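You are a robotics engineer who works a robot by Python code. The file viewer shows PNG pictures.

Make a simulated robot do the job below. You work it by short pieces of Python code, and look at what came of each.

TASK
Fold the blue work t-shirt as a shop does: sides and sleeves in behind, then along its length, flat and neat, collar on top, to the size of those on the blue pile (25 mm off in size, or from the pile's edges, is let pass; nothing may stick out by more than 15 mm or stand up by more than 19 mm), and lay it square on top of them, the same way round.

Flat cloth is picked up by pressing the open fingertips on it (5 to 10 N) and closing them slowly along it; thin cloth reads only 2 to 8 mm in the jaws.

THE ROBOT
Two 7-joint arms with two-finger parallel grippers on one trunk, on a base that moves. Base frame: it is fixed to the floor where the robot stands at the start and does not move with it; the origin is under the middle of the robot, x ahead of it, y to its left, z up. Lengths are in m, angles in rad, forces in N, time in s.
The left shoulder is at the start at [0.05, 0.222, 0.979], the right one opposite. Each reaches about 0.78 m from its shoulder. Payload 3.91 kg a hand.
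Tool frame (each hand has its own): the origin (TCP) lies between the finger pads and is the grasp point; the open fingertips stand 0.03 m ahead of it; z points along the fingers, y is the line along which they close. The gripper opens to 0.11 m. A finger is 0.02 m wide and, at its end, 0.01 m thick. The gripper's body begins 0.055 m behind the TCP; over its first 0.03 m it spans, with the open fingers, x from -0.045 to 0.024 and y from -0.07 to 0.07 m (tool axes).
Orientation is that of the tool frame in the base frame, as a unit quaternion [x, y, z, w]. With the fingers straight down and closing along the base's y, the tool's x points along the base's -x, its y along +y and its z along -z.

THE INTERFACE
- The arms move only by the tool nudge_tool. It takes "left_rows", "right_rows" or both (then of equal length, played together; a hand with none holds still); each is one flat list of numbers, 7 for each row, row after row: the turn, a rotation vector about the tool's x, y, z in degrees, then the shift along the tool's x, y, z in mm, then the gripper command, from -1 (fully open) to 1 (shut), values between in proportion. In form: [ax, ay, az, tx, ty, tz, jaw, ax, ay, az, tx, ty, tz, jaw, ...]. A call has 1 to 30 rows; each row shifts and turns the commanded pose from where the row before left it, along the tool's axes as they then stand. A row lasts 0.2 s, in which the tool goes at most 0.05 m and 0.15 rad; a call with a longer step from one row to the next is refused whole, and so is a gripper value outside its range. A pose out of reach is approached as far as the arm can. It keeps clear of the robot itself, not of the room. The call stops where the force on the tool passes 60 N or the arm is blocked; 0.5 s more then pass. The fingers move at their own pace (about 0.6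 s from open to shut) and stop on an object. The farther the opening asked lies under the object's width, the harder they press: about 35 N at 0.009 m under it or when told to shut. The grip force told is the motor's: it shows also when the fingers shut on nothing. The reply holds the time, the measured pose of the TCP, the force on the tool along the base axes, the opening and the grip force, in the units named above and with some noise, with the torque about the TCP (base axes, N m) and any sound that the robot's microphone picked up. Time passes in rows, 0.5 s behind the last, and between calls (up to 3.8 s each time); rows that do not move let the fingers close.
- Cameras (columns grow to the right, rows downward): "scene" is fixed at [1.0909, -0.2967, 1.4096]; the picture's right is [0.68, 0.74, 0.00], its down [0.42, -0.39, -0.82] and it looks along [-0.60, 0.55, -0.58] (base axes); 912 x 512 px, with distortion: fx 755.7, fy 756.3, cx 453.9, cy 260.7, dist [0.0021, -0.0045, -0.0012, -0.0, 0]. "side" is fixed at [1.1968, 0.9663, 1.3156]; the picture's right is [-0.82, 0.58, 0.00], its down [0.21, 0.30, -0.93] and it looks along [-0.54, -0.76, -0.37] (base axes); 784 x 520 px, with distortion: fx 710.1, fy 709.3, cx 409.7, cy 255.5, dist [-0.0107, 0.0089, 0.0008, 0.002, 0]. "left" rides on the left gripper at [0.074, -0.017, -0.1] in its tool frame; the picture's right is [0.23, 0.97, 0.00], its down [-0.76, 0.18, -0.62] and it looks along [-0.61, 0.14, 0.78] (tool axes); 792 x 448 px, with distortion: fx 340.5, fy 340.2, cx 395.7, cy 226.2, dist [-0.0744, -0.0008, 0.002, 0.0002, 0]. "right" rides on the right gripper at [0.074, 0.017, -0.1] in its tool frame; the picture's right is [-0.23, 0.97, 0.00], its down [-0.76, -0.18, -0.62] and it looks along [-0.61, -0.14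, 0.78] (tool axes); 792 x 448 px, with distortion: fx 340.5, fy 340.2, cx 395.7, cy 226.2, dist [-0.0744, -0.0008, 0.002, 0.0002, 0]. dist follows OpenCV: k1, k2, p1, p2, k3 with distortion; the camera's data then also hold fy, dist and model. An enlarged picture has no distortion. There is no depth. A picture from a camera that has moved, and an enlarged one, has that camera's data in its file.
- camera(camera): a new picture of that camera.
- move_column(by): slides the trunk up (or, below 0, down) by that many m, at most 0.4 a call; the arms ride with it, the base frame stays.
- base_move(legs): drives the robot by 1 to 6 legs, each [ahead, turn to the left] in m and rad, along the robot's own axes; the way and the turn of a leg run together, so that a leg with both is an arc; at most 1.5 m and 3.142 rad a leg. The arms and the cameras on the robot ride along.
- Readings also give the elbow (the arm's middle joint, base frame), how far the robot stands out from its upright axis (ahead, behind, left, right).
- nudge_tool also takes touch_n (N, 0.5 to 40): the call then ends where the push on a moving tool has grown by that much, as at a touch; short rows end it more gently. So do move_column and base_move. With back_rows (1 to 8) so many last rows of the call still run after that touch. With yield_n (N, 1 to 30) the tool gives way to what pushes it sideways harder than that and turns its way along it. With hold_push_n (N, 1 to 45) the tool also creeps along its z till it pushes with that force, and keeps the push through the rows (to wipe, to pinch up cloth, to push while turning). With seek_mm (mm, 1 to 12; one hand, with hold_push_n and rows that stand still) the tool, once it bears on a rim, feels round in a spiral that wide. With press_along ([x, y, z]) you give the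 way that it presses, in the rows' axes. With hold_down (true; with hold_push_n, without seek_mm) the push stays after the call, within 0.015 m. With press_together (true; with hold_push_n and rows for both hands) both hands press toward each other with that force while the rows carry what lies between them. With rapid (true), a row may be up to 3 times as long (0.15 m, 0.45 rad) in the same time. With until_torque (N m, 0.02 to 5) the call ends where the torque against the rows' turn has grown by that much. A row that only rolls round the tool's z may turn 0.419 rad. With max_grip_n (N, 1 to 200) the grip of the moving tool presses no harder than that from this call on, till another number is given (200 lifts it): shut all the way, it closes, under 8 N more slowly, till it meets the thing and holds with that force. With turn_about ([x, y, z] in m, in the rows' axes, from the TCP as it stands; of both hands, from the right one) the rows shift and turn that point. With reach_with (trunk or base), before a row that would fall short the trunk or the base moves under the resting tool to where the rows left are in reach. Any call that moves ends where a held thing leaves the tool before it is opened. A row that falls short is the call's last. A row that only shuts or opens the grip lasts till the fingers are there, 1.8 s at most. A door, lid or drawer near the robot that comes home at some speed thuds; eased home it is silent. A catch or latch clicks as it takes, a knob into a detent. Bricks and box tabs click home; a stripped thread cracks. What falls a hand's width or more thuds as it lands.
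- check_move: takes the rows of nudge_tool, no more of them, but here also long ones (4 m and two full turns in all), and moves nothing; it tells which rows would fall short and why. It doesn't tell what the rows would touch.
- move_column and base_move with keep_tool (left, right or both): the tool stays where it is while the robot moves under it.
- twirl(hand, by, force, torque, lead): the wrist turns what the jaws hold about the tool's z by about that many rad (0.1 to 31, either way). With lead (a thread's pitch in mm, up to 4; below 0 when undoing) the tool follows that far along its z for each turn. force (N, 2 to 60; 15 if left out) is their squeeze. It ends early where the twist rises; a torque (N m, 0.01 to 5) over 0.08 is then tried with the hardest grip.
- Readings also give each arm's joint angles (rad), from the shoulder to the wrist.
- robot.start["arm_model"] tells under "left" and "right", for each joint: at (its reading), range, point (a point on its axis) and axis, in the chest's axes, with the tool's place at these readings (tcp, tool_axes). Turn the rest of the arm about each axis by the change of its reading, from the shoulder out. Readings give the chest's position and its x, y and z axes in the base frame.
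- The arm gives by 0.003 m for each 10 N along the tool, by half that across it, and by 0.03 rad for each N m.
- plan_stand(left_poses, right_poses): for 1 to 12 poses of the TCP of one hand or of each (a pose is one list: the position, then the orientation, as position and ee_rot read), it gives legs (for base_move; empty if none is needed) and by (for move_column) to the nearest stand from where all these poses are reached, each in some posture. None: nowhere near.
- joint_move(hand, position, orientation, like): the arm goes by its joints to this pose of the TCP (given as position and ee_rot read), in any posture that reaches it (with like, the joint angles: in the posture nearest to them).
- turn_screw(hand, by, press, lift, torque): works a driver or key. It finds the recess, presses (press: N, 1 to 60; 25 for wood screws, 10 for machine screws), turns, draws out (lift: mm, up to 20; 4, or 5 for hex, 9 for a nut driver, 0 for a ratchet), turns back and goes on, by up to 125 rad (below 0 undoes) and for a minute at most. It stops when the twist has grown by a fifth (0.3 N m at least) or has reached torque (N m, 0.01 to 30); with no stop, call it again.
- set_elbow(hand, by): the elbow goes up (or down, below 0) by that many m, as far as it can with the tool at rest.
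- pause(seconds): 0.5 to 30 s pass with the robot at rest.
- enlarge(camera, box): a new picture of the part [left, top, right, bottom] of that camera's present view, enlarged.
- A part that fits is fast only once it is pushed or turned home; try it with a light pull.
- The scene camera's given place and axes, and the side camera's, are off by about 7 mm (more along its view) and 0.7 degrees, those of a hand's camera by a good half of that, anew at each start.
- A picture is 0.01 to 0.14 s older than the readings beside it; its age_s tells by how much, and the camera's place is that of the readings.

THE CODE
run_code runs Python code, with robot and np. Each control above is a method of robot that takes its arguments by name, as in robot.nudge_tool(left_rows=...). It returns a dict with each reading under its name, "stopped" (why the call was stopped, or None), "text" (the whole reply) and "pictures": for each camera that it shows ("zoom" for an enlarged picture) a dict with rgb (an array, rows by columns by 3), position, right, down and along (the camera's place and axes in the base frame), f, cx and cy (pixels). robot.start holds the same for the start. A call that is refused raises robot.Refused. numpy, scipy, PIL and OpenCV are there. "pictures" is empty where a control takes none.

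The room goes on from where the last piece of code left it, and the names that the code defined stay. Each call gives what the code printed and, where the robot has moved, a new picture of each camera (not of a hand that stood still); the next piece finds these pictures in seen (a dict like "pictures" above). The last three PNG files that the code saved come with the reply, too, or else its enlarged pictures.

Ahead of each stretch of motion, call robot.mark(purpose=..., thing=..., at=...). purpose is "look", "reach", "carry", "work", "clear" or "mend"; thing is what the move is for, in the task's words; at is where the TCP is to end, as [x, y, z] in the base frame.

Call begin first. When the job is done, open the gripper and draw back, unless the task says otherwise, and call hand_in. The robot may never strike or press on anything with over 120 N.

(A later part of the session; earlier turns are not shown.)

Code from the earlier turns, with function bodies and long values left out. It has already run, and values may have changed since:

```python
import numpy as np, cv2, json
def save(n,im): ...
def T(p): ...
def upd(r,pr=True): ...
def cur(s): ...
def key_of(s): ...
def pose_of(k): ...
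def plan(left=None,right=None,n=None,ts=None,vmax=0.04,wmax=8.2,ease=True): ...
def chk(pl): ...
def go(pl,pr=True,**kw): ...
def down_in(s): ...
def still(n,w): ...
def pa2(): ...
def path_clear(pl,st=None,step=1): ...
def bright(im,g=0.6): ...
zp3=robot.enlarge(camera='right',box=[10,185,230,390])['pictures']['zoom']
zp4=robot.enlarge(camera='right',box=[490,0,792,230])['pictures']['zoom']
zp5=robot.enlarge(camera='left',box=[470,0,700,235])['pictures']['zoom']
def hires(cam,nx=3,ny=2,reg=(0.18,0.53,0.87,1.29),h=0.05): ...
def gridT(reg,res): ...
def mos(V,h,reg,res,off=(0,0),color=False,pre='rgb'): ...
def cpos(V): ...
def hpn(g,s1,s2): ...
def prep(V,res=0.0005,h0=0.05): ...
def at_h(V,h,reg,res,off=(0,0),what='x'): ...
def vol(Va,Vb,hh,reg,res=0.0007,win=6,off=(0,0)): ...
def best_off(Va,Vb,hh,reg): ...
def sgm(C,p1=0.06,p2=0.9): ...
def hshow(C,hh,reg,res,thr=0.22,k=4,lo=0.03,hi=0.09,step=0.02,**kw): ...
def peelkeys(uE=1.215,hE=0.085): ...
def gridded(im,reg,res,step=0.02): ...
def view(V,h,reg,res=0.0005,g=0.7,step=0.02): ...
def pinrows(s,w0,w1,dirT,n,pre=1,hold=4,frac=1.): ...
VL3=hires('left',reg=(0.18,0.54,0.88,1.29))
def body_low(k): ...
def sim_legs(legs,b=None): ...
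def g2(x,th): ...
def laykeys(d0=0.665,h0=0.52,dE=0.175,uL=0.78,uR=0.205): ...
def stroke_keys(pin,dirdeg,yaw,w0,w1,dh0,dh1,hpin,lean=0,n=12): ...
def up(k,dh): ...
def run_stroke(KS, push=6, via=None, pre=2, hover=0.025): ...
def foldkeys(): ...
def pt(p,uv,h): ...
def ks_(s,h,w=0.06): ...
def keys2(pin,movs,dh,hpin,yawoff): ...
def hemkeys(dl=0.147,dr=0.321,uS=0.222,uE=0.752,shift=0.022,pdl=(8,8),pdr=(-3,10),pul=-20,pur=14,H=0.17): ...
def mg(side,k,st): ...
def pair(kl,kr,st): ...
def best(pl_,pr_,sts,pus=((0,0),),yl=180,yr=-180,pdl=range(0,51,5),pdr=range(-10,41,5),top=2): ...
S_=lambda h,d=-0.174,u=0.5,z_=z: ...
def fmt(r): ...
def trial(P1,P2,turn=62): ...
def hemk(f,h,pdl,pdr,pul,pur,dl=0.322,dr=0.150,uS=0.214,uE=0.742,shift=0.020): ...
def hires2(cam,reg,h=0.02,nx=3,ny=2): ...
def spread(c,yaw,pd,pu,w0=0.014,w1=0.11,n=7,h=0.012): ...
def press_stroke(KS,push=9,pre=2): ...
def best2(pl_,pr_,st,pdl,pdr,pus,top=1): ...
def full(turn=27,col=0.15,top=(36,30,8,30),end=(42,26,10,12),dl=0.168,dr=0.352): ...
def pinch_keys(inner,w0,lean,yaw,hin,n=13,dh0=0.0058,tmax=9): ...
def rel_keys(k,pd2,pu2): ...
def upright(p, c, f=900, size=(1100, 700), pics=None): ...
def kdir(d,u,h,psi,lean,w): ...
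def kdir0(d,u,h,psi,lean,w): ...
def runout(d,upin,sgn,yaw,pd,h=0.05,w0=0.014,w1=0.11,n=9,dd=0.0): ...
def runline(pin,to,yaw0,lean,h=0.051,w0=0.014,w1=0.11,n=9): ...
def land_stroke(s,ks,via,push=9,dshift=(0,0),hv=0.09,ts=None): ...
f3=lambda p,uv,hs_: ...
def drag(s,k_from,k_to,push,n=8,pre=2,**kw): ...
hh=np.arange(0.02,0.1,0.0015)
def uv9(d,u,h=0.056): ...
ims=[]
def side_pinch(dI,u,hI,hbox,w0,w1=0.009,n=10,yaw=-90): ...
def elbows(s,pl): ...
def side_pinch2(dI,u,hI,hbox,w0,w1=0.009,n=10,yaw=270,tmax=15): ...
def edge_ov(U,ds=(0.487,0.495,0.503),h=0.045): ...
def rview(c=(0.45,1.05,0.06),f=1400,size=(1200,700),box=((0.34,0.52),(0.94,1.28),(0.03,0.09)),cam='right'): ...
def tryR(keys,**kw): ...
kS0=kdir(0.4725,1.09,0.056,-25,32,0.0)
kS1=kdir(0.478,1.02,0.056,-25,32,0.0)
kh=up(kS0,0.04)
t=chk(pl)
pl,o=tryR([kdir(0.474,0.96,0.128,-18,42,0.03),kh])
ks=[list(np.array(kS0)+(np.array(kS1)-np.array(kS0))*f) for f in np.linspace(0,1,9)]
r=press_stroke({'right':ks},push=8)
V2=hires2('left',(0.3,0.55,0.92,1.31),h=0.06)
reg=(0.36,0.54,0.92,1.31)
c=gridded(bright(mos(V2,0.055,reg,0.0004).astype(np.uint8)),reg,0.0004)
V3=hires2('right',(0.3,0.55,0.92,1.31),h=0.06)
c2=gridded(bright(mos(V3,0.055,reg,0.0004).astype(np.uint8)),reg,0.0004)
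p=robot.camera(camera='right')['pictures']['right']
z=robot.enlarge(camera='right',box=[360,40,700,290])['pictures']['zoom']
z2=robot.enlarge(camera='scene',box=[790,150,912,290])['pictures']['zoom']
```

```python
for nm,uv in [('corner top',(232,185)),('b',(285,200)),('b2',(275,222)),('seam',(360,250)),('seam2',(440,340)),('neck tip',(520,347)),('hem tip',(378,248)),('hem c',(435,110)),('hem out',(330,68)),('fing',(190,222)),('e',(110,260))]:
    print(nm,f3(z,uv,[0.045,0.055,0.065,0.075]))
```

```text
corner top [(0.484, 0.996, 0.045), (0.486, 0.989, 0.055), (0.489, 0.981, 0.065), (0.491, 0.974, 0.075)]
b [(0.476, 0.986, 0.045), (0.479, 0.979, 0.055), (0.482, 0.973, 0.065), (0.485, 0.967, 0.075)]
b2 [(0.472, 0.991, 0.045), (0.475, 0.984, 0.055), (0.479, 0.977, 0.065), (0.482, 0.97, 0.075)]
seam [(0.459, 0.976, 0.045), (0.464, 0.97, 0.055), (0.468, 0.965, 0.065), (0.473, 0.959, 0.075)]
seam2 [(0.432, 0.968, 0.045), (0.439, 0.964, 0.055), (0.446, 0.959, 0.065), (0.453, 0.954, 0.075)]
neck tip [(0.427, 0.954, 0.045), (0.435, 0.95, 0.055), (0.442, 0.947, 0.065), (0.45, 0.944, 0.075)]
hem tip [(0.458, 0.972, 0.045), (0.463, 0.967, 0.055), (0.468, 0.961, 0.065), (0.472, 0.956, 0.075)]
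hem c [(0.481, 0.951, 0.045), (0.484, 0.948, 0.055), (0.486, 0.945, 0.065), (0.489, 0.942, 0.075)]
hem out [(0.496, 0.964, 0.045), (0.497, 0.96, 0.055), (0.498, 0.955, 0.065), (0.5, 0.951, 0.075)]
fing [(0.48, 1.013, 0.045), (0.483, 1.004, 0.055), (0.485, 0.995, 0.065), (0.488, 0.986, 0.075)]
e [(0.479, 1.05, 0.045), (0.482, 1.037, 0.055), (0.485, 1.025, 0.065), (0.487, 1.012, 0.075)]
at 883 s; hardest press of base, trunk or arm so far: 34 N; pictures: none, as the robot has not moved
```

```python
k0=np.array(kS1);k0[2]=key_of('right')[2];k1=k0.copy();k1[1]-=0.028
robot.mark(purpose='work',thing='press the far shoulder of the blue work t-shirt flat',at=[float(x) for x in pose_of(k1)[0]])
r=drag('right',k0,k1,9,n=5,pre=1,hold_down=True)
z=robot.enlarge(camera='right',box=[330,40,670,290])['pictures']['zoom']
save('z.png',bright(z['rgb'],0.5))
V2=hires2('left',(0.3,0.55,0.92,1.31),h=0.06)
c=gridded(bright(mos(V2,0.055,reg,0.0004).astype(np.uint8)),reg,0.0004)
V3=hires2('right',(0.3,0.55,0.92,1.31),h=0.06)
c2=gridded(bright(mos(V3,0.055,reg,0.0004).astype(np.uint8)),reg,0.0004)
save('o.png',np.vstack([c,c2]))
```

```text
t 885.2 stopped None base [-0.125  0.873  7.58 ] chest z 1.1278
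  left tip [0.4652 1.2589 0.0453] w 0.11 g 0.1 F [-1.3, -3.7, 12.5] q [1.517, 0.511, -1.766, 0.702, -1.408, 1.213, 0.049]
  right tip [0.4788 0.9939 0.0508] w 0.0 g 26.8 F [0.3, 3.9, 5.9] q [1.621, 0.098, -2.073, 0.949, -1.018, 0.66, 1.215]
at 885 s; hardest press of base, trunk or arm so far: 34 N; pictures: scene, right, side, z.png, o.png
```

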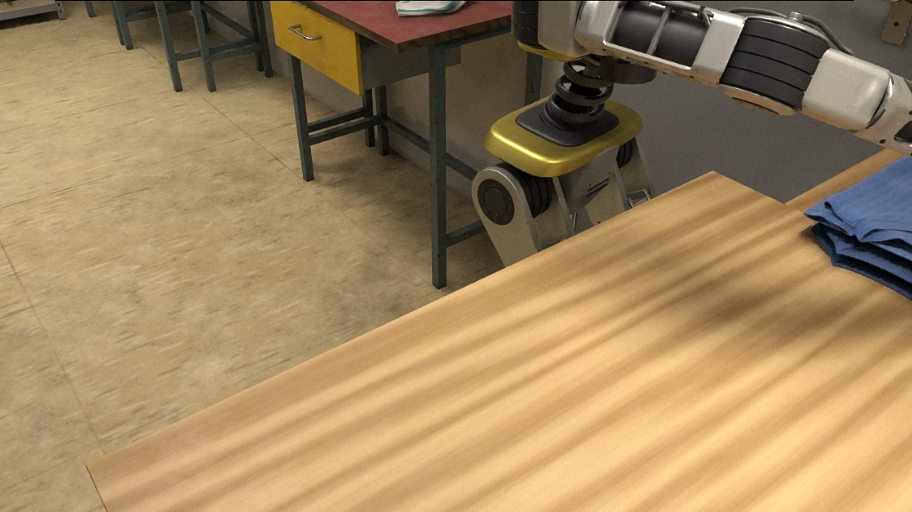

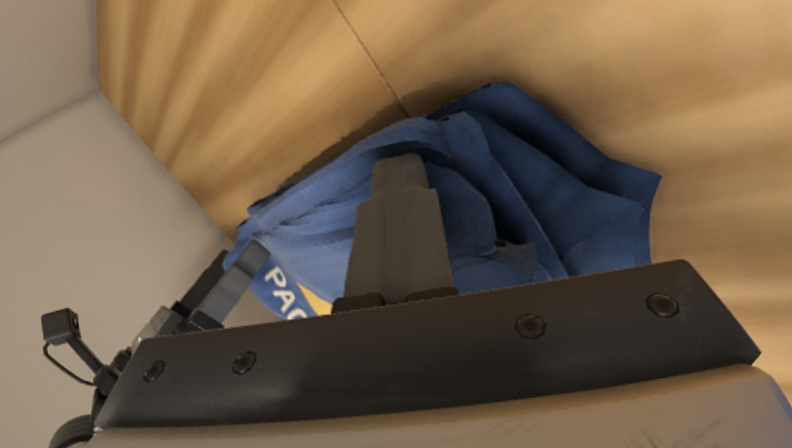

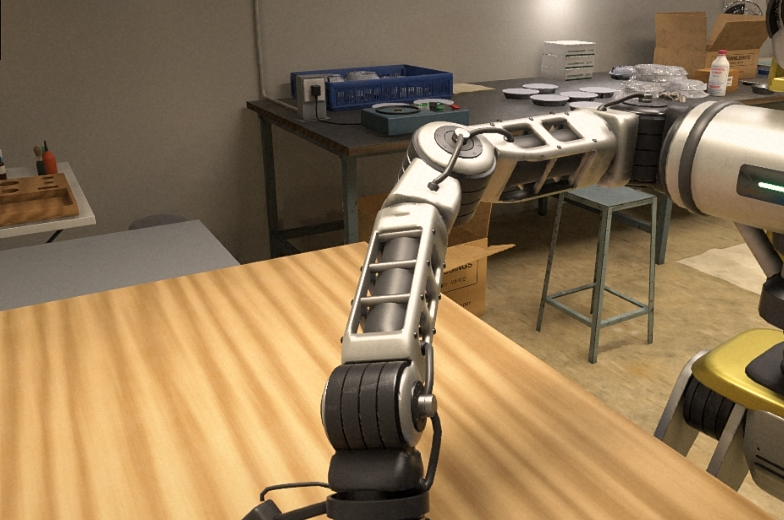

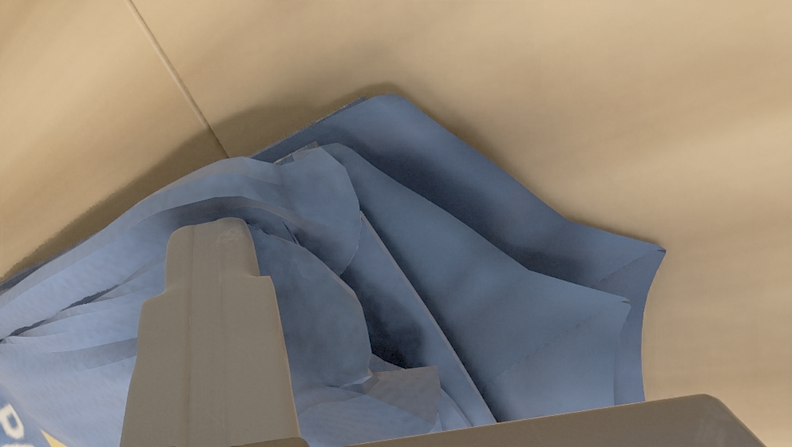

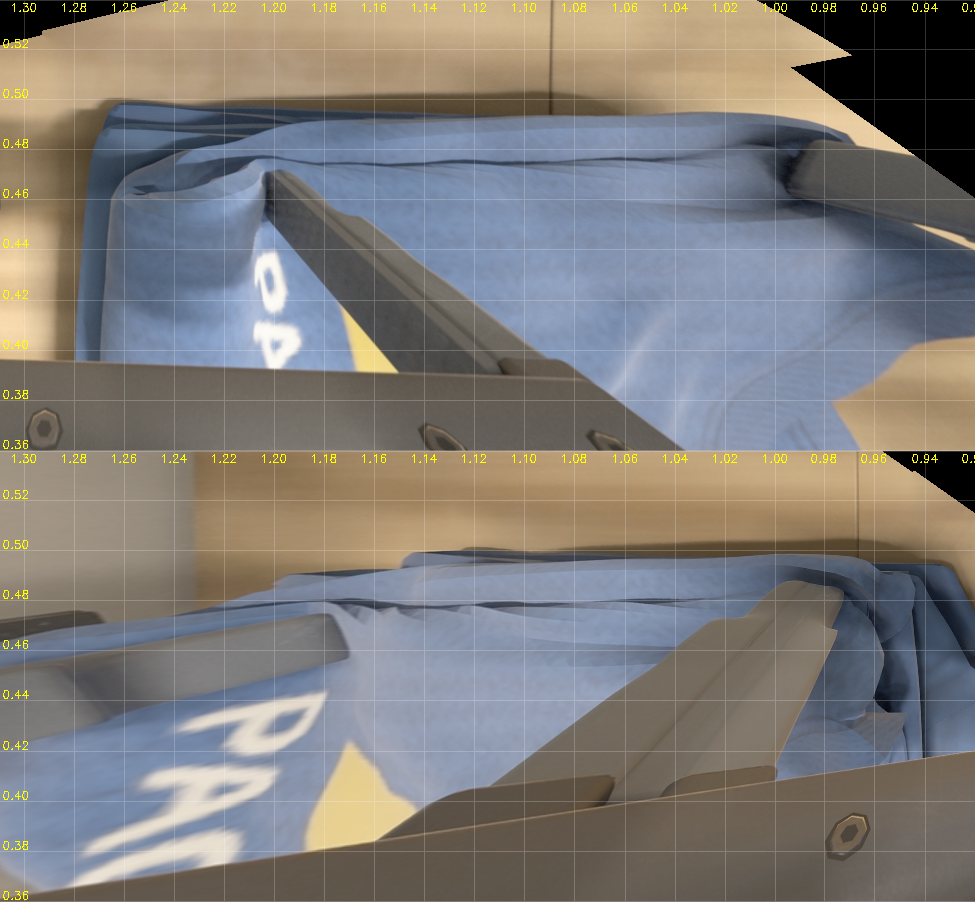

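```python
ksB=runline((0.451,1.165),(0.468,1.27),180,4,h=0.05,w0=0.014,w1=0.10,n=8)
print(np.round(ksB,3)[[0,-1]])
kc=key_of('left');via=[[kc[0],kc[1]-0.004,0.088,178,8,0,0.10]]
kh=list(ksB[0]);kh[2]=0.092
pl=plan(left=via+[kh]+[ksB[0],ksB[-1]]);chk(pl);o=path_clear(pl);print(o[:6],o[-1])
robot.mark(purpose='work',thing='press the far corner of the blue work t-shirt\'s fold flat',at=[float(x) for x in pose_of(ksB[-1])[0]])
r=land_stroke('left',ksB,via,push=10,hv=0.092)
V2=hires2('left',(0.3,0.55,0.92,1.31),h=0.06)
c=gridded(bright(mos(V2,0.055,reg,0.0004).astype(np.uint8)),reg,0.0004)
V3=hires2('right',(0.3,0.55,0.92,1.31),h=0.06)
c2=gridded(bright(mos(V3,0.055,reg,0.0004).astype(np.uint8)),reg,0.0004)
save('o.png',np.vstack([c,c2]))
```

```text
[[  0.453   1.177   0.05  170.803   3.949  -0.639   0.014]
 [  0.46    1.219   0.05  170.803   3.949  -0.639   0.1  ]]
check 10 every row is in reach
('margins', 0.65, 0.58, 'D', np.float64(0.566), np.float64(0.534)) (0.096, 'body-body')
t 891.2 stopped None base [-0.125  0.873  7.58 ] chest z 1.1278
  left tip [0.4604 1.2156 0.0474] w 0.1004 g 0.0 F [-2.4, -4.4, 9.0] q [1.518, 0.389, -1.756, 0.62, -1.408, 1.339, -0.08]
  right tip [0.4794 0.9936 0.0498] w 0.0 g 26.6 F [0.0, 1.3, 9.0] q [1.618, 0.096, -2.073, 0.946, -1.018, 0.66, 1.213]
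at 892 s; hardest press of base, trunk or arm so far: 34 N; pictures: scene, left, side, o.png
```

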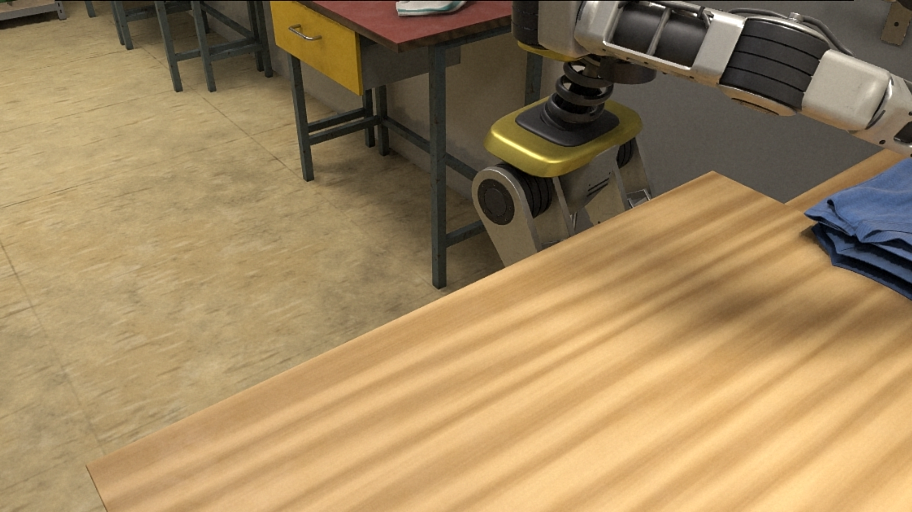

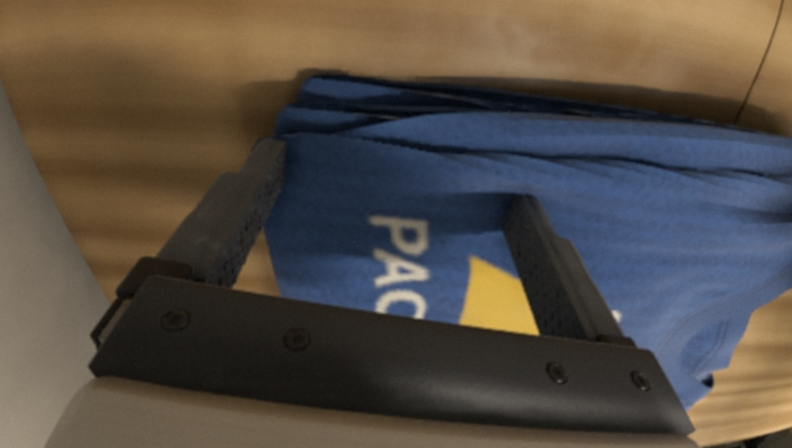

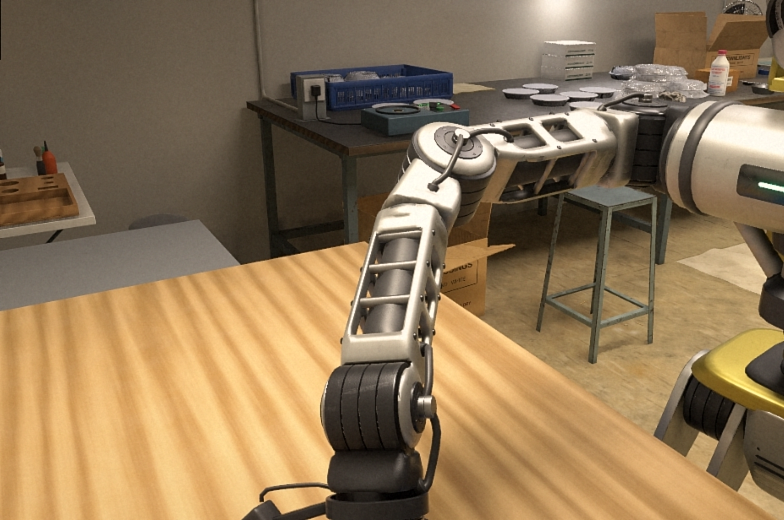

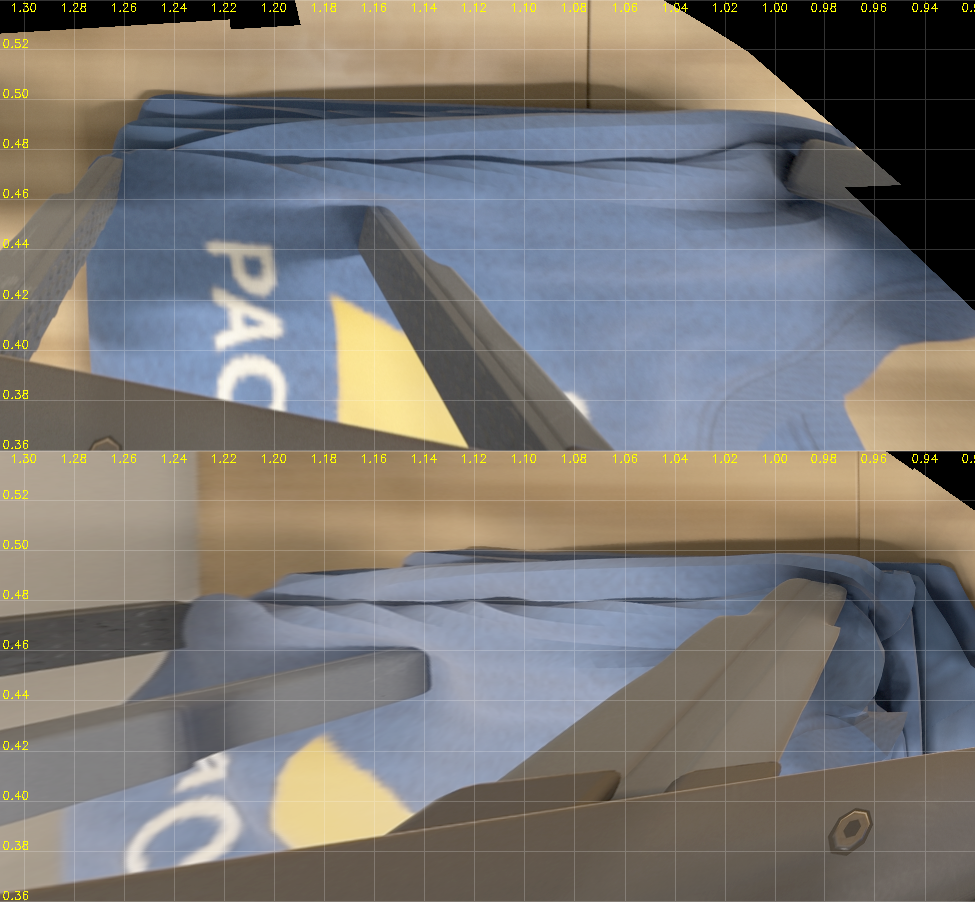

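```python
kc=key_of('left')
k1=[0.43,1.18,0.17,180,8,0,0.11]
pl=plan(left=[[kc[0],kc[1],0.08,171,4,0,0.105],k1],ts=None);chk(pl);o=path_clear(pl);print(o[:6],o[-1])
robot.mark(purpose='clear',thing='far side of the blue work t-shirt',at=[float(x) for x in pose_of(k1)[0]])
r=go(pl)
regP=(0.19,0.55,0.9,1.31)
Va=hires2('left',regP,h=0.06)
k2=[0.345,1.17,0.17,180,4,0,0.11]
pl=plan(left=[k2]);chk(pl);o=path_clear(pl);print(o[:6],o[-1],elbows('left',pl)[-1])
robot.mark(purpose='reach',thing='near side of the blue work t-shirt',at=[float(x) for x in pose_of(k2)[0]])
r=go(pl)
Vb=hires2('left',regP,h=0.06)
print(hh[[0,-1]],len(hh))
reg=(0.19,0.52,0.92,1.30)
prep(Va,h0=0.06);prep(Vb,h0=0.06);off,_=best_off(Va,Vb,hh[::2],reg);print(off)
C=vol(Va,Vb,hh,reg,off=off);im,Hm,S=hshow(C,hh,reg,0.0007);save('h.png',im)
save('o.png',gridded(bright(mos(Vb,0.06,reg,0.0004).astype(np.uint8)),reg,0.0004))
```

```text
check 7 every row is in reach
('margins', 0.62, 0.58, 'D', np.float64(0.566), np.float64(0.535)) (0.131, 'body-body')
t 898.0 stopped None base [-0.125  0.873  7.58 ] chest z 1.1278
  left tip [0.4301 1.1824 0.1642] w 0.11 g 0.1 F [-0.7, 1.5, -1.0] q [1.772, 0.571, -1.751, 1.122, -1.454, 1.461, 0.41]
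  right tip [0.4796 0.9937 0.0498] w 0.0 g 27.4 F [-0.7, -0.2, 9.6] q [1.62, 0.098, -2.073, 0.946, -1.018, 0.663, 1.213]
check 3 every row is in reach
('margins', 0.86, 0.87, 'D', np.float64(0.494), np.float64(0.536)) (0.139, 'body-body') [0.081 1.315 0.418]
t 899.0 stopped None base [-0.125  0.873  7.58 ] chest z 1.1278
  left tip [0.345  1.1704 0.1704] w 0.11 g 0.0 F [1.2, 2.3, 0.3] q [1.827, 0.785, -1.74, 1.546, -1.429, 1.527, 0.625]
  right tip [0.4796 0.9937 0.0497] w 0.0 g 27.4 F [-0.9, 0.4, 9.5] q [1.62, 0.098, -2.073, 0.946, -1.018, 0.663, 1.213]
[0.02   0.0995] 54
[ 0.00009359 -0.00074414]
at 899 s; hardest press of base, trunk or arm so far: 34 N; pictures: scene, left, side, h.png, o.png
```

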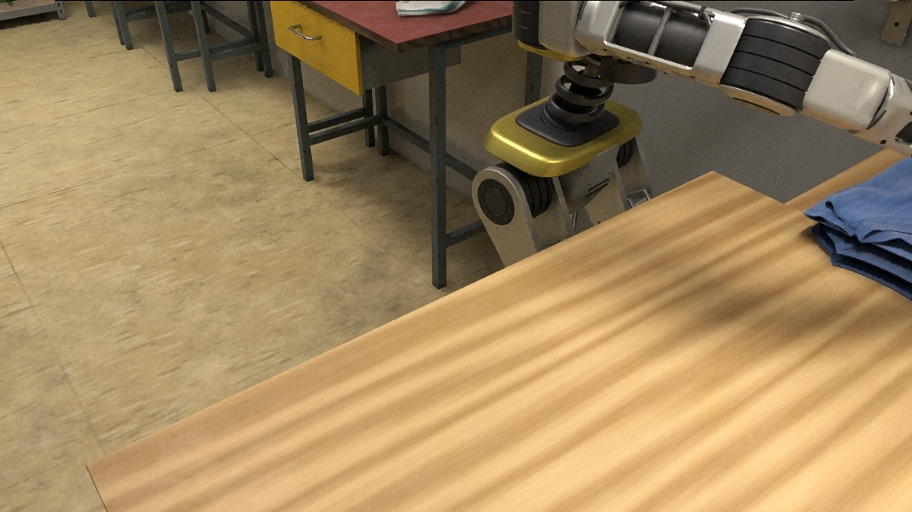

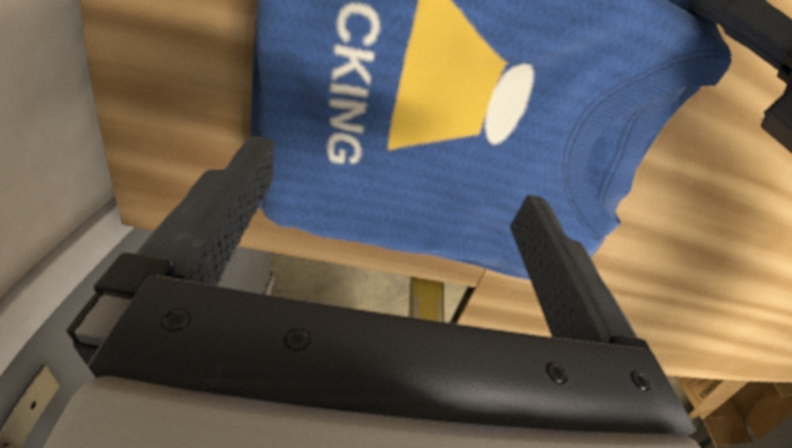

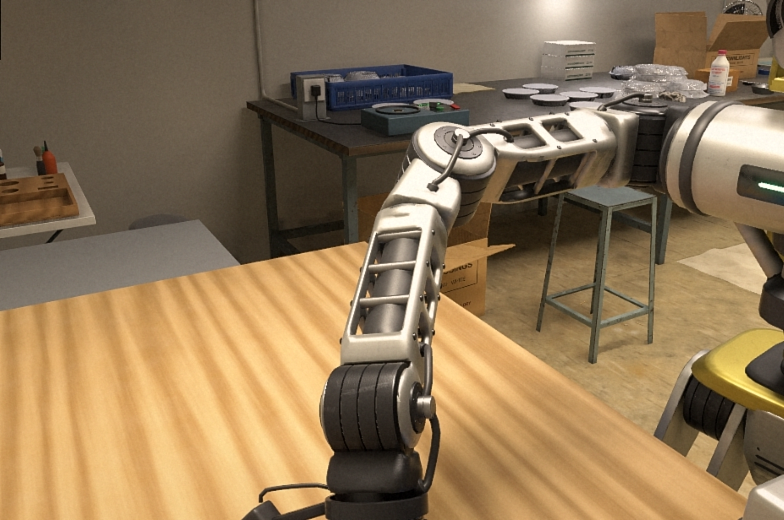

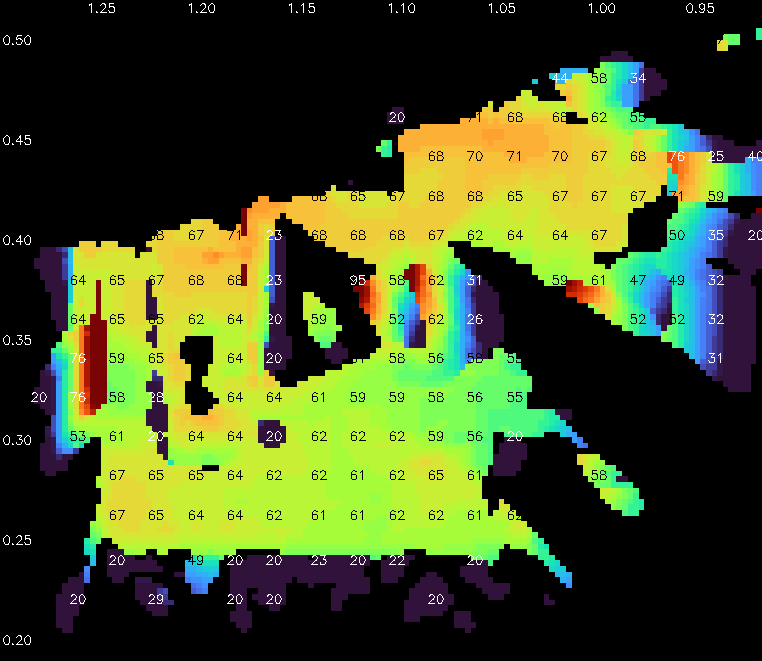

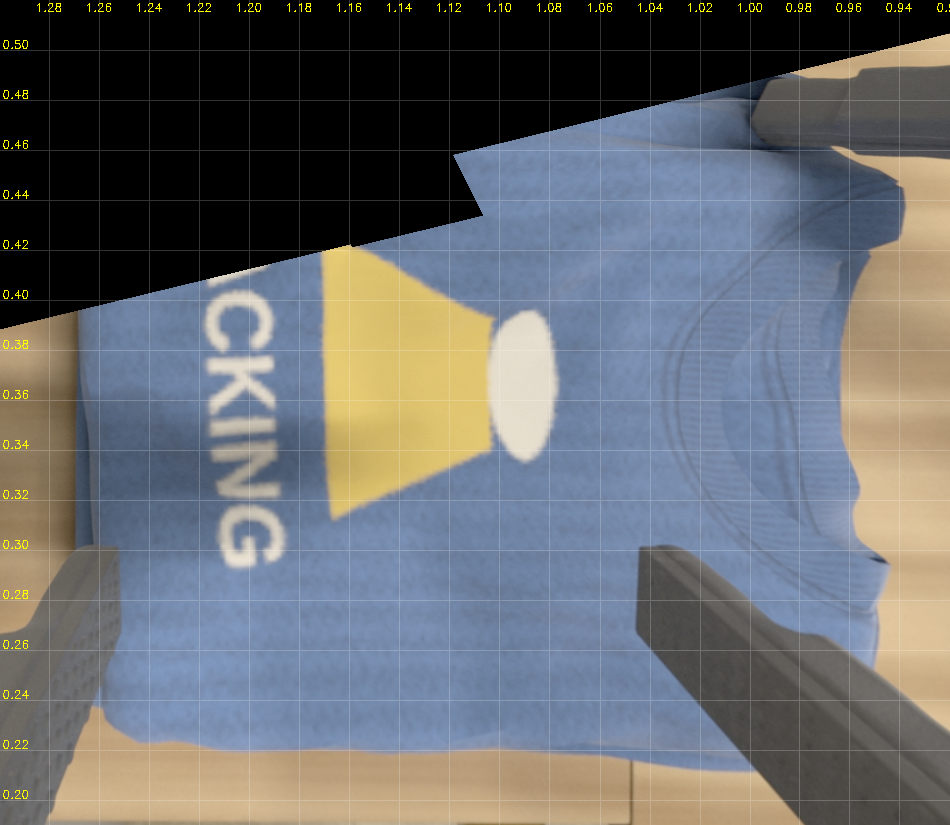

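```python
import datetime
out=[]
for k,v in list(globals().items()):
    if isinstance(v,dict):
        if 'base' in v and 'z' in v: out.append((k,'V',np.round(T(v['base']['position']),2).tolist()))
        elif 'rgb' in v: out.append((k,'p',np.round(T(v['position']),2).tolist()))
        elif any(isinstance(x,dict) and 'rgb' in x for x in v.values()): out.append((k,'P',[kk for kk in v]))
for o in out: print(o)
```

```text
21])
('zt', 'p', [0.63, -0.0, 0.61])
('zu', 'p', [0.61, 1.26, 0.51])
('zv', 'p', [-0.11, 0.5, 0.4])
('q', 'p', [0.45, 1.03, 0.2])
('P1', 'P', ['scene', 'right', 'left', 'side'])
('P2', 'P', ['left', 'right'])
('zp', 'p', [0.04, 0.63, 0.36])
('P3', 'P', ['scene', 'right', 'left', 'side'])
('P4', 'P', ['scene', 'right', 'left', 'side'])
('P5', 'P', ['scene', 'right', 'left', 'side'])
('P6', 'P', ['scene', 'right', 'left', 'side'])
('P7_', 'P', ['scene', 'side', 'left'])
('P8', 'P', ['scene', 'side', 'left', 'right'])
('P9', 'P', ['scene', 'side', 'left', 'right'])
('P10', 'P', ['scene', 'right', 'left', 'side'])
('Za', 'p', [0.63, -0.0, 0.61])
('Zb', 'p', [0.61, 1.26, 0.51])
('Zc', 'p', [0.47, 0.65, 0.14])
('Zd', 'p', [0.61, 1.26, 0.51])
('Ze', 'p', [0.54, 0.66, 0.19])
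('P11', 'P', ['scene', 'right', 'left', 'side'])
('P12', 'P', ['scene', 'right', 'left', 'side'])
('P13', 'P', ['scene', 'side', 'left'])
('P14', 'P', ['scene', 'right', 'left', 'side'])
('P15', 'P', ['scene', 'right', 'left', 'side'])
('P16', 'P', ['scene', 'right', 'left', 'side'])
('P17', 'P', ['scene', 'side', 'left', 'right'])
('cands', 'P', ['VS', 'P0_', 'Pa', 'VVs', 'p', 'sd', 'lf', 'rt', 'z', 'z2', 'B', 'zl', 'zs', 'zt', 'zu', 'zv', 'zp', 'Za', 'Zb', 'Zc', 'Zd', 'Ze', 'c2', 'c3', 'Z1', 'Z2', 's0', 'd0_', 'l0', 'r0', 'zp2', 'zs4', 'zd4', 'zl4', 'zr4', 'zs5', 'zd5', 'zs6', 'zs7', 'zd7', 'zd8', 'zs8', 'z2_', 'z3_', 'z4_', 'z5_', 'zd9', 'zs9', 'D_', 'zp3', 'zs10', 'zd10', 'zl10', 'zl13', 'zr13', 'zd14', 'pre_', 'zr', 'zsV', 'zsW', 'zsB2', 'zd', 'zs2', 'zsK', 'zdK', 'zlK', 'z5', 'z6', 'z2o', 'Ub', 'U', 'U2', 'Ug_', 'zs0'])
('P18', 'P', ['scene', 'side', 'left', 'right'])
('P19', 'P', ['scene', 'side', 'right', 'left'])
('P20', 'P', ['scene', 'side', 'left'])
('P21', 'P', ['scene', 'right', 'left', 'side'])
('c3', 'p', [0.45, 0.09, 0.22])
('P22', 'P', ['scene', 'right', 'left', 'side'])
('P23', 'P', ['scene', 'side', 'left', 'right'])
('P24', 'P', ['scene', 'side', 'left', 'right'])
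('P', 'P', ['scene', 'side', 'left', 'right'])
('Z1', 'p', [0.63, -0.0, 0.61])
('Z2', 'p', [0.61, 1.26, 0.51])
('s0', 'p', [0.63, -0.0, 0.61])
('d0_', 'p', [0.61, 1.26, 0.51])
('l0', 'p', [-0.11, 0.5, 0.4])
('r0', 'p', [-0.1, 0.18, 0.36])
('Q1', 'P', ['scene', 'side', 'left', 'right'])
('Q2', 'P', ['scene', 'side', 'left', 'right'])
('zp2', 'p', [0.25, 0.41, 0.34])
('Q3', 'P', ['scene', 'side', 'left', 'right'])
('zs4', 'p', [0.63, -0.0, 0.61])
('zd4', 'p', [0.61, 1.26, 0.51])
('zl4', 'p', [0.46, 0.76, 0.22])
('zr4', 'p', [0.27, 0.69, 0.21])
('PQ4', 'P', ['scene', 'side', 'left', 'right'])
('PA', 'p', [0.45, 1.0, 0.28])
('zs5', 'p', [0.63, -0.0, 0.61])
('zd5', 'p', [0.61, 1.26, 0.51])
('PB', 'P', ['scene', 'side', 'right'])
('zs6', 'p', [0.63, -0.0, 0.61])
('PC', 'P', ['scene', 'side', 'left', 'right'])
('zs7', 'p', [0.63, -0.0, 0.61])
('zd7', 'p', [0.61, 1.26, 0.51])
('PD', 'P', ['scene', 'side', 'left', 'right'])
('zd8', 'p', [0.61, 1.26, 0.51])
('zs8', 'p', [0.63, -0.0, 0.61])
('z1', 'p', [0.45, 1.0, 0.28])
('z2_', 'p', [0.46, 0.46, 0.16])
('z3_', 'p', [0.63, -0.0, 0.61])
('z4_', 'p', [0.25, 0.5, 0.16])
('z5_', 'p', [0.63, -0.0, 0.61])
('PE', 'P', ['scene', 'side', 'left', 'right'])
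('zd9', 'p', [0.61, 1.26, 0.51])
('zs9', 'p', [0.63, -0.0, 0.61])
('D_', 'p', [0.61, 1.26, 0.51])
('zp3', 'p', [0.44, 0.48, 0.52])
('PF', 'P', ['scene', 'side', 'left', 'right'])
('zp4', 'p', [0.02, 1.21, 0.55])
('zp5', 'p', [-0.13, 1.06, 0.55])
('PG', 'P', ['scene', 'side', 'left', 'right'])
('zs10', 'p', [0.63, -0.0, 0.61])
('zd10', 'p', [0.61, 1.26, 0.51])
('zl10', 'p', [0.23, 0.83, 0.55])
('PH', 'P', ['scene', 'side', 'left', 'right'])
('zl11', 'p', [0.23, 0.94, 0.45])
('zr11', 'p', [0.44, 0.91, 0.45])
('PI', 'P', ['scene', 'side', 'left', 'right'])
('zr12', 'p', [0.44, 1.0, 0.36])
('zl12', 'p', [0.23, 1.04, 0.37])
('PJ', 'P', ['scene', 'side', 'left', 'right'])
('zl13', 'p', [0.22, 0.78, 0.5])
('zr13', 'p', [0.43, 0.74, 0.5])
('PK', 'P', ['scene', 'side', 'left', 'right'])
('zr14', 'p', [0.43, 0.87, 0.37])
('zd14', 'p', [0.61, 1.26, 0.51])
('zl14', 'p', [0.22, 0.9, 0.36])
('PM', 'P', ['scene', 'side', 'left', 'right'])
('pre_', 'p', [0.53, 0.81, 0.16])
('PN', 'P', ['scene', 'side', 'right'])
('PO', 'P', ['scene', 'side', 'left'])
('PP', 'P', ['scene', 'side', 'right', 'left'])
('PQ', 'P', ['scene', 'side', 'right'])
('PS', 'P', ['scene', 'side', 'right', 'left'])
('zr', 'p', [0.41, 0.53, 0.15])
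('pa_', 'p', [0.44, 1.06, 0.25])
('pb_', 'p', [0.44, 1.04, 0.2])
('PU', 'P', ['scene', 'side', 'left', 'right'])
('PV', 'P', ['scene', 'side', 'left', 'right'])
('zsV', 'p', [0.63, -0.0, 0.61])
('zlV', 'p', [0.21, 1.21, 0.21])
('PW', 'P', ['scene', 'side', 'left', 'right'])
('zsW', 'p', [0.63, -0.0, 0.61])
('zlW', 'p', [0.21, 1.23, 0.2])
('PX', 'P', ['scene', 'side', 'left', 'right'])
('PY', 'P', ['scene', 'side', 'left', 'right'])
('ZLY', 'p', [0.18, 1.23, 0.29])
('ZRY', 'p', [0.38, 1.09, 0.3])
('px_', 'p', [0.21, 1.26, 0.2])
('VL1', 'V', [0.18, 1.23, 0.29])
('VR1', 'V', [0.38, 1.09, 0.3])
('VR2', 'V', [0.27, 1.01, 0.3])
('V', 'V', [0.51, 1.25, 0.24])
('PZ', 'P', ['scene', 'side', 'left', 'right'])
('PA2', 'P', ['scene', 'side', 'left', 'right'])
('PB2', 'P', ['scene', 'side', 'left', 'right'])
('zsB2', 'p', [0.63, -0.0, 0.61])
('zlB2', 'p', [0.2, 1.17, 0.35])
('zrB2', 'p', [0.45, 1.11, 0.34])
('VL3', 'V', [0.2, 1.17, 0.35])
('VR3', 'V', [0.45, 1.11, 0.34])
('S0', 'P', ['scene', 'right', 'left', 'side'])
('PC2', 'P', ['scene', 'side', 'left', 'right'])
('VL4', 'V', [0.2, 1.26, 0.25])
('VR4', 'V', [0.47, 0.9, 0.26])
('zrD2', 'p', [0.47, 0.9, 0.26])
('PD2', 'P', ['scene', 'side', 'left', 'right'])
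('PE2', 'P', ['scene', 'side', 'left', 'right'])
('zd', 'p', [0.61, 1.26, 0.51])
('PF2', 'P', ['scene', 'side', 'left', 'right'])
('PG2', 'P', ['scene', 'side', 'left', 'right'])
('PH2', 'P', ['scene', 'side', 'left', 'right'])
('PI2', 'P', ['scene', 'side', 'left', 'right'])
('PJ2', 'P', ['scene', 'side'])
('PK2', 'P', ['scene', 'side', 'left', 'right'])
('zs2', 'p', [0.63, -0.0, 0.61])
('zsK', 'p', [0.63, -0.0, 0.61])
('zdK', 'p', [0.61, 1.26, 0.51])
('zlK', 'p', [0.18, 0.8, 0.16])
('PL2', 'P', ['scene', 'side', 'left', 'right'])
('PM2', 'P', ['scene', 'side', 'left'])
('PN2', 'P', ['scene', 'side', 'left'])
('PO2', 'P', ['scene', 'side', 'left'])
('PP2', 'P', ['scene', 'side', 'left', 'right'])
('PQ2', 'P', ['scene', 'side', 'left', 'right'])
('PS2', 'P', ['scene', 'side', 'left', 'right'])
('PT2', 'P', ['scene', 'side', 'left', 'right'])
('PU2', 'P', ['scene', 'side', 'left', 'right'])
('PV2', 'P', ['scene', 'side', 'right'])
('z4', 'p', [0.22, 1.0, 0.32])
('z5', 'p', [0.63, -0.0, 0.61])
('z6', 'p', [0.63, -0.0, 0.61])
('z2o', 'p', [0.61, 1.26, 0.51])
('z7', 'p', [0.37, 0.89, 0.21])
('P0_', 'P', ['scene', 'side', 'left', 'right'])
('V1', 'V', [0.51, 1.21, 0.19])
('VS', 'V', [0.63, -0.0, 0.61])
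('VL', 'V', [0.33, 1.31, 0.16])
('Pa', 'P', ['scene', 'side', 'right'])
('Va', 'V', [0.48, 1.2, 0.3])
('Vb', 'V', [0.41, 1.19, 0.31])
('Ub', 'p', [0.53, 0.78, 0.15])
('U', 'p', [0.53, 0.78, 0.15])
('U2', 'p', [0.53, 0.83, 0.11])
('U3', 'p', [0.53, 0.85, 0.18])
('Vc', 'V', [0.49, 0.77, 0.14])
('Vd', 'V', [0.4, 1.03, 0.35])
('VLn', 'V', [0.33, 1.31, 0.16])
('Ve', 'V', [0.29, 1.02, 0.33])
('Vf', 'V', [0.13, 0.86, 0.24])
('Vg', 'V', [0.17, 0.8, 0.18])
('Ug_', 'p', [0.26, 0.77, 0.15])
('Vh', 'V', [0.21, 1.04, 0.19])
('VL_a', 'V', [0.51, 1.07, 0.27])
('VR_a', 'V', [0.22, 0.8, 0.25])
('V1a', 'V', [0.5, 1.07, 0.24])
('V2a', 'V', [0.5, 1.16, 0.24])
('V3', 'V', [0.51, 0.89, 0.15])
('V4', 'V', [0.41, 1.17, 0.31])
('V5', 'V', [0.38, 1.3, 0.18])
('Vl', 'V', [0.38, 1.3, 0.17])
('VR_b', 'V', [0.27, 0.82, 0.19])
('zs0', 'p', [0.63, -0.0, 0.61])
('V6', 'V', [0.27, 0.98, 0.32])
('V7', 'V', [0.2, 0.98, 0.3])
('V8', 'V', [0.32, 1.07, 0.35])
('V9', 'V', [0.45, 1.05, 0.34])
('b9', 'p', [0.45, 1.05, 0.34])
('V10', 'V', [0.31, 1.28, 0.26])
('V11', 'V', [0.21, 1.18, 0.24])
('U0', 'p', [0.53, 0.74, 0.16])
('U1', 'p', [0.53, 0.74, 0.16])
('V2', 'V', [0.53, 1.22, 0.18])
at 899 s; hardest press of base, trunk or arm so far: 34 N; pictures: none, as the robot has not moved
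```

```python
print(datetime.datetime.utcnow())
def orth(p,h,reg,res=0.0006):
    return gridded(bright(mos(dict(base=p,z=[]),h,reg,res).astype(np.uint8)),reg,res)
regA=(0.15,0.56,0.85,1.33)
ims=[orth(p_,0.039,regA) for p_ in (zp4,zp3)]
save('a.png',np.hstack(ims))
ims=[gridded(bright(mos(V_,0.06,regA,0.0006).astype(np.uint8)),regA,0.0006) for V_ in (VL3,Va)]
save('b.png',np.hstack(ims))
save('c.png',orth(robot.start['pictures']['scene'],0.003,(0.0,0.75,-0.1,1.1),0.001))
```

```text
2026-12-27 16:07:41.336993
Traceback (most recent call last):
  File "code410", line 5, in <module>
    ims=[orth(p_,0.039,regA) for p_ in (zp4,zp3)]
         ~~~~^^^^^^^^^^^^^^^
  File "code410", line 3, in orth
    return gridded(bright(mos(dict(base=p,z=[]),h,reg,res).astype(np.uint8)),reg,res)
                          ^^^^^^^^^^^^^^^^^^^^^^^^^^^^^^^^^^^^^^^
AttributeError: 'float' object has no attribute 'astype'
at 899 s; hardest press of base, trunk or arm so far: 34 N; pictures: none, as the robot has not moved
```

```python
def orth(p,h,reg,res=0.0006):
    return gridded(bright(np.nan_to_num(mos(dict(base=p,z=[p]),h,reg,res)).astype(np.uint8)),reg,res)
regA=(0.15,0.56,0.85,1.33)
ims=[orth(p_,0.039,regA) for p_ in (zp4,zp5)]
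save('a.png',np.hstack(ims))
ims=[gridded(bright(mos(V_,0.06,regA,0.0006).astype(np.uint8)),regA,0.0006) for V_ in (VL3,Va)]
save('b.png',np.hstack(ims))
save('c.png',orth(robot.start['pictures']['scene'],0.003,(0.0,0.75,-0.1,1.1),0.001))
```

```text
at 899 s; hardest press of base, trunk or arm so far: 34 N; pictures: a.png, b.png, c.png
```

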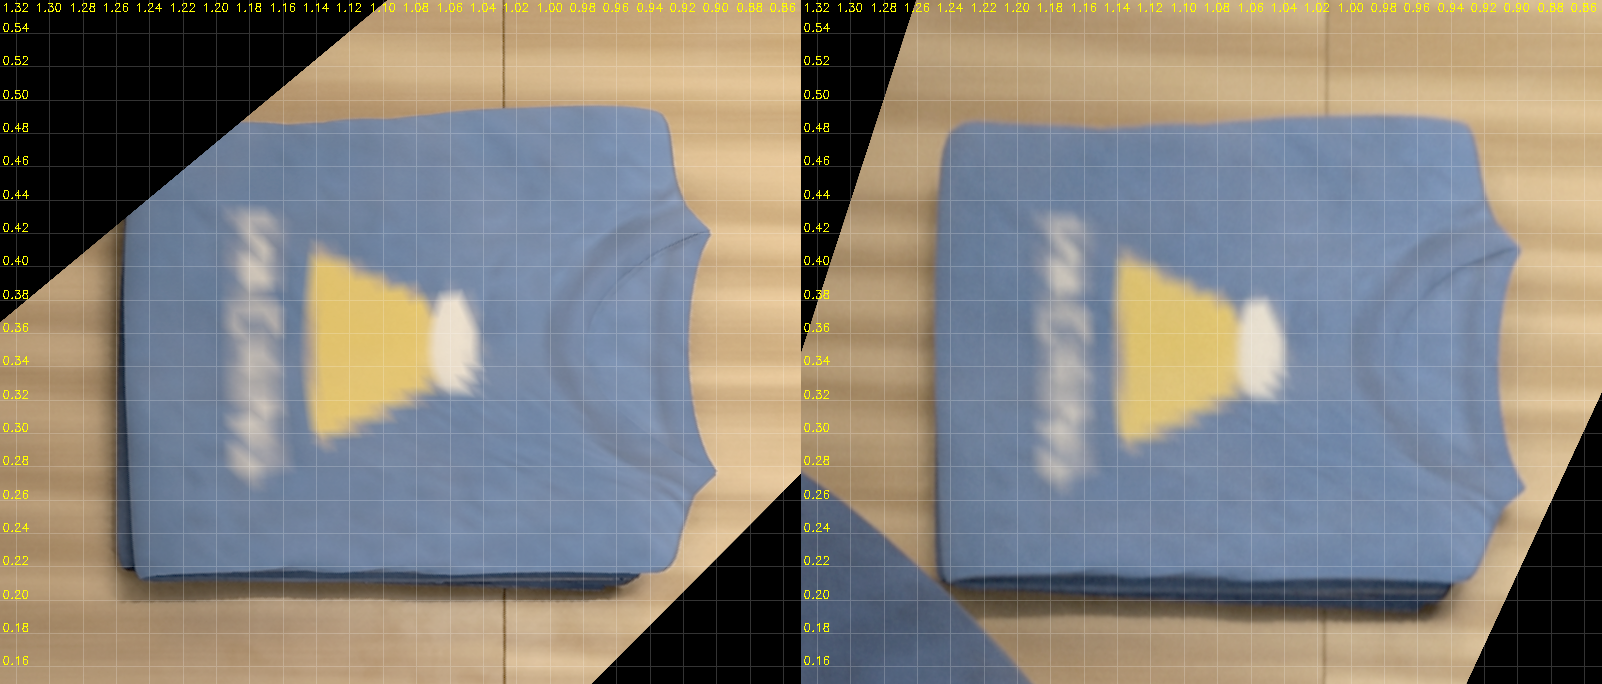

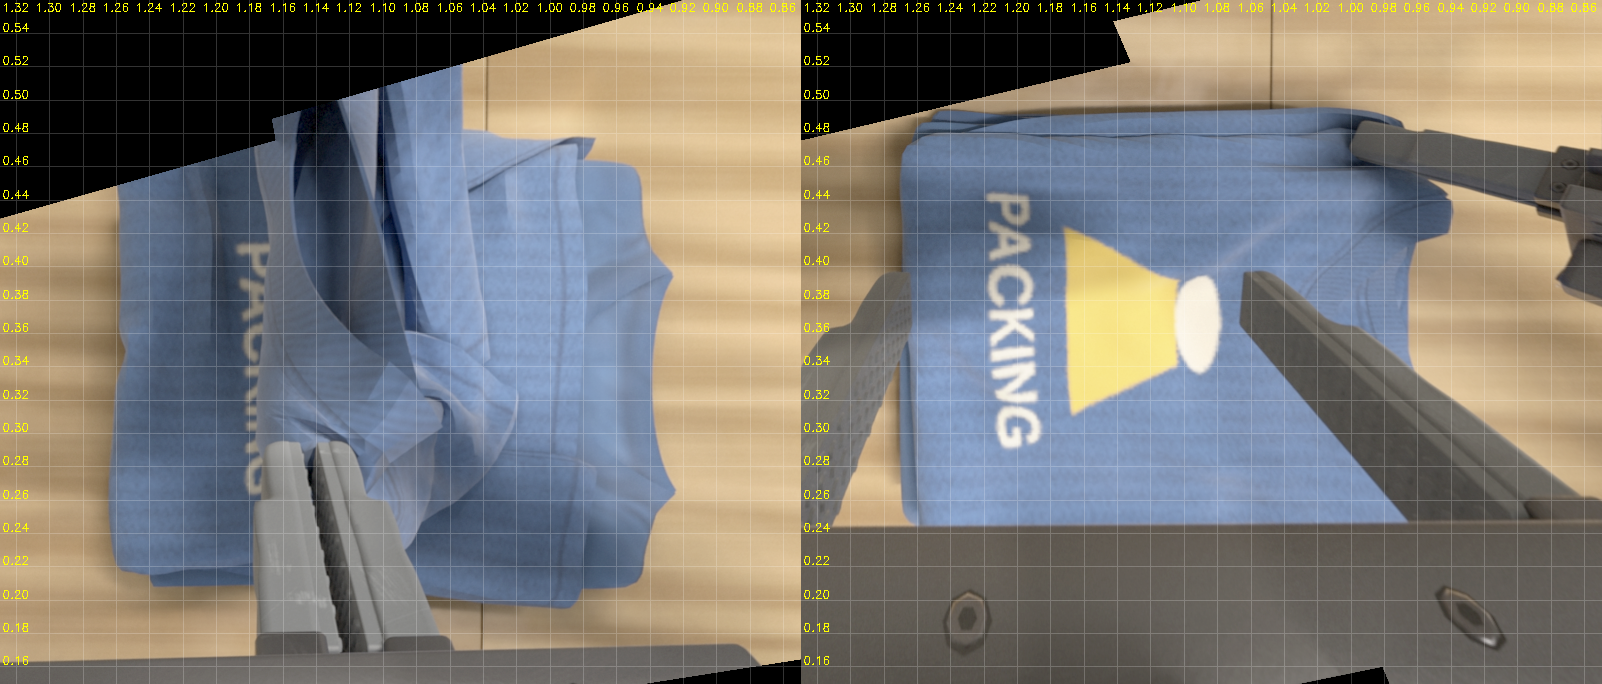

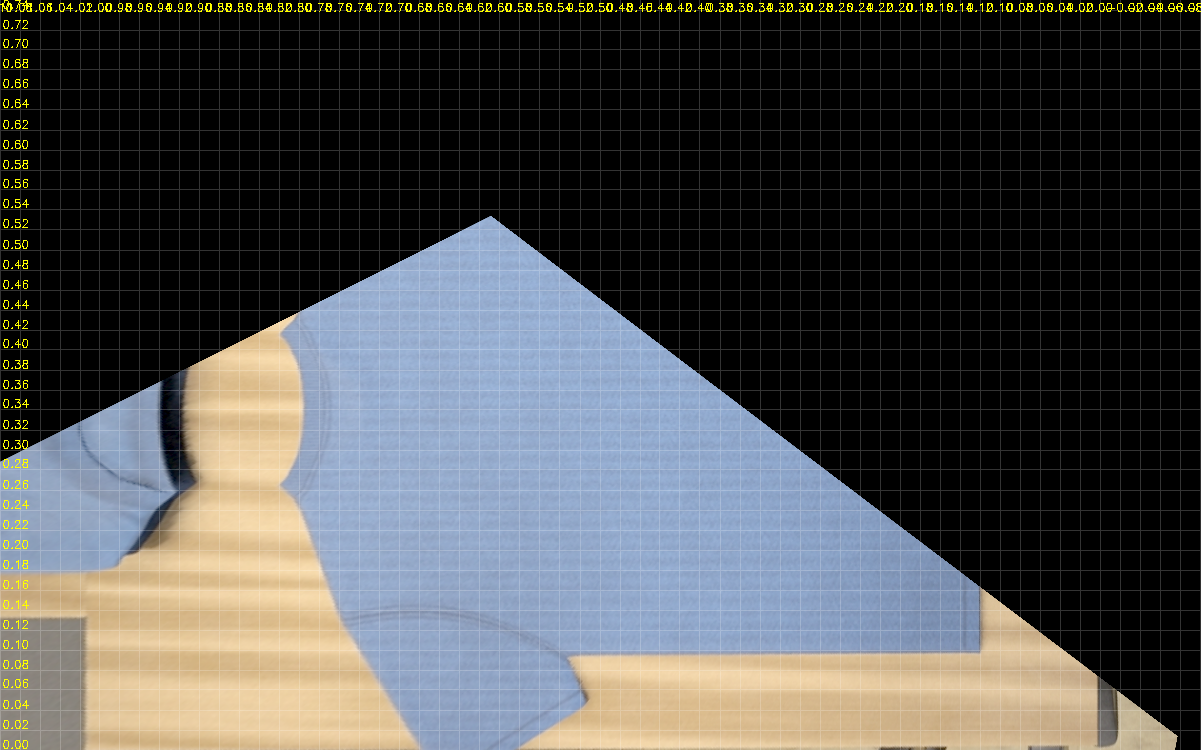

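```python
ksC=runline((0.241,1.160),(0.234,1.27),180,0,h=0.05,w0=0.014,w1=0.10,n=8)
print(np.round(ksC,3)[[0,-1]])
kh=list(ksC[0]);kh[2]=0.085
pl=plan(left=[kh,ksC[0],ksC[-1]]);chk(pl);o=path_clear(pl);print(o[:6],o[-1]);print(elbows('left',pl))
```

```text
[[  0.24    1.172   0.05  183.641   0.      0.      0.014]
 [  0.238   1.215   0.05  183.641   0.      0.      0.1  ]]
check 11 every row is in reach
('margins', 0.53, 0.57, 'D', np.float64(0.42), np.float64(0.536)) (0.169, 'body-body')
[[0.069 1.333 0.392]
 [0.053 1.347 0.384]
 [0.038 1.358 0.374]
 [0.029 1.366 0.34 ]
 [0.031 1.366 0.331]
 [0.032 1.365 0.324]
 [0.032 1.365 0.321]
 [0.028 1.367 0.321]
 [0.019 1.371 0.321]
 [0.011 1.375 0.321]
 [0.005 1.378 0.321]]
at 899 s; hardest press of base, trunk or arm so far: 34 N; pictures: scene, side
```

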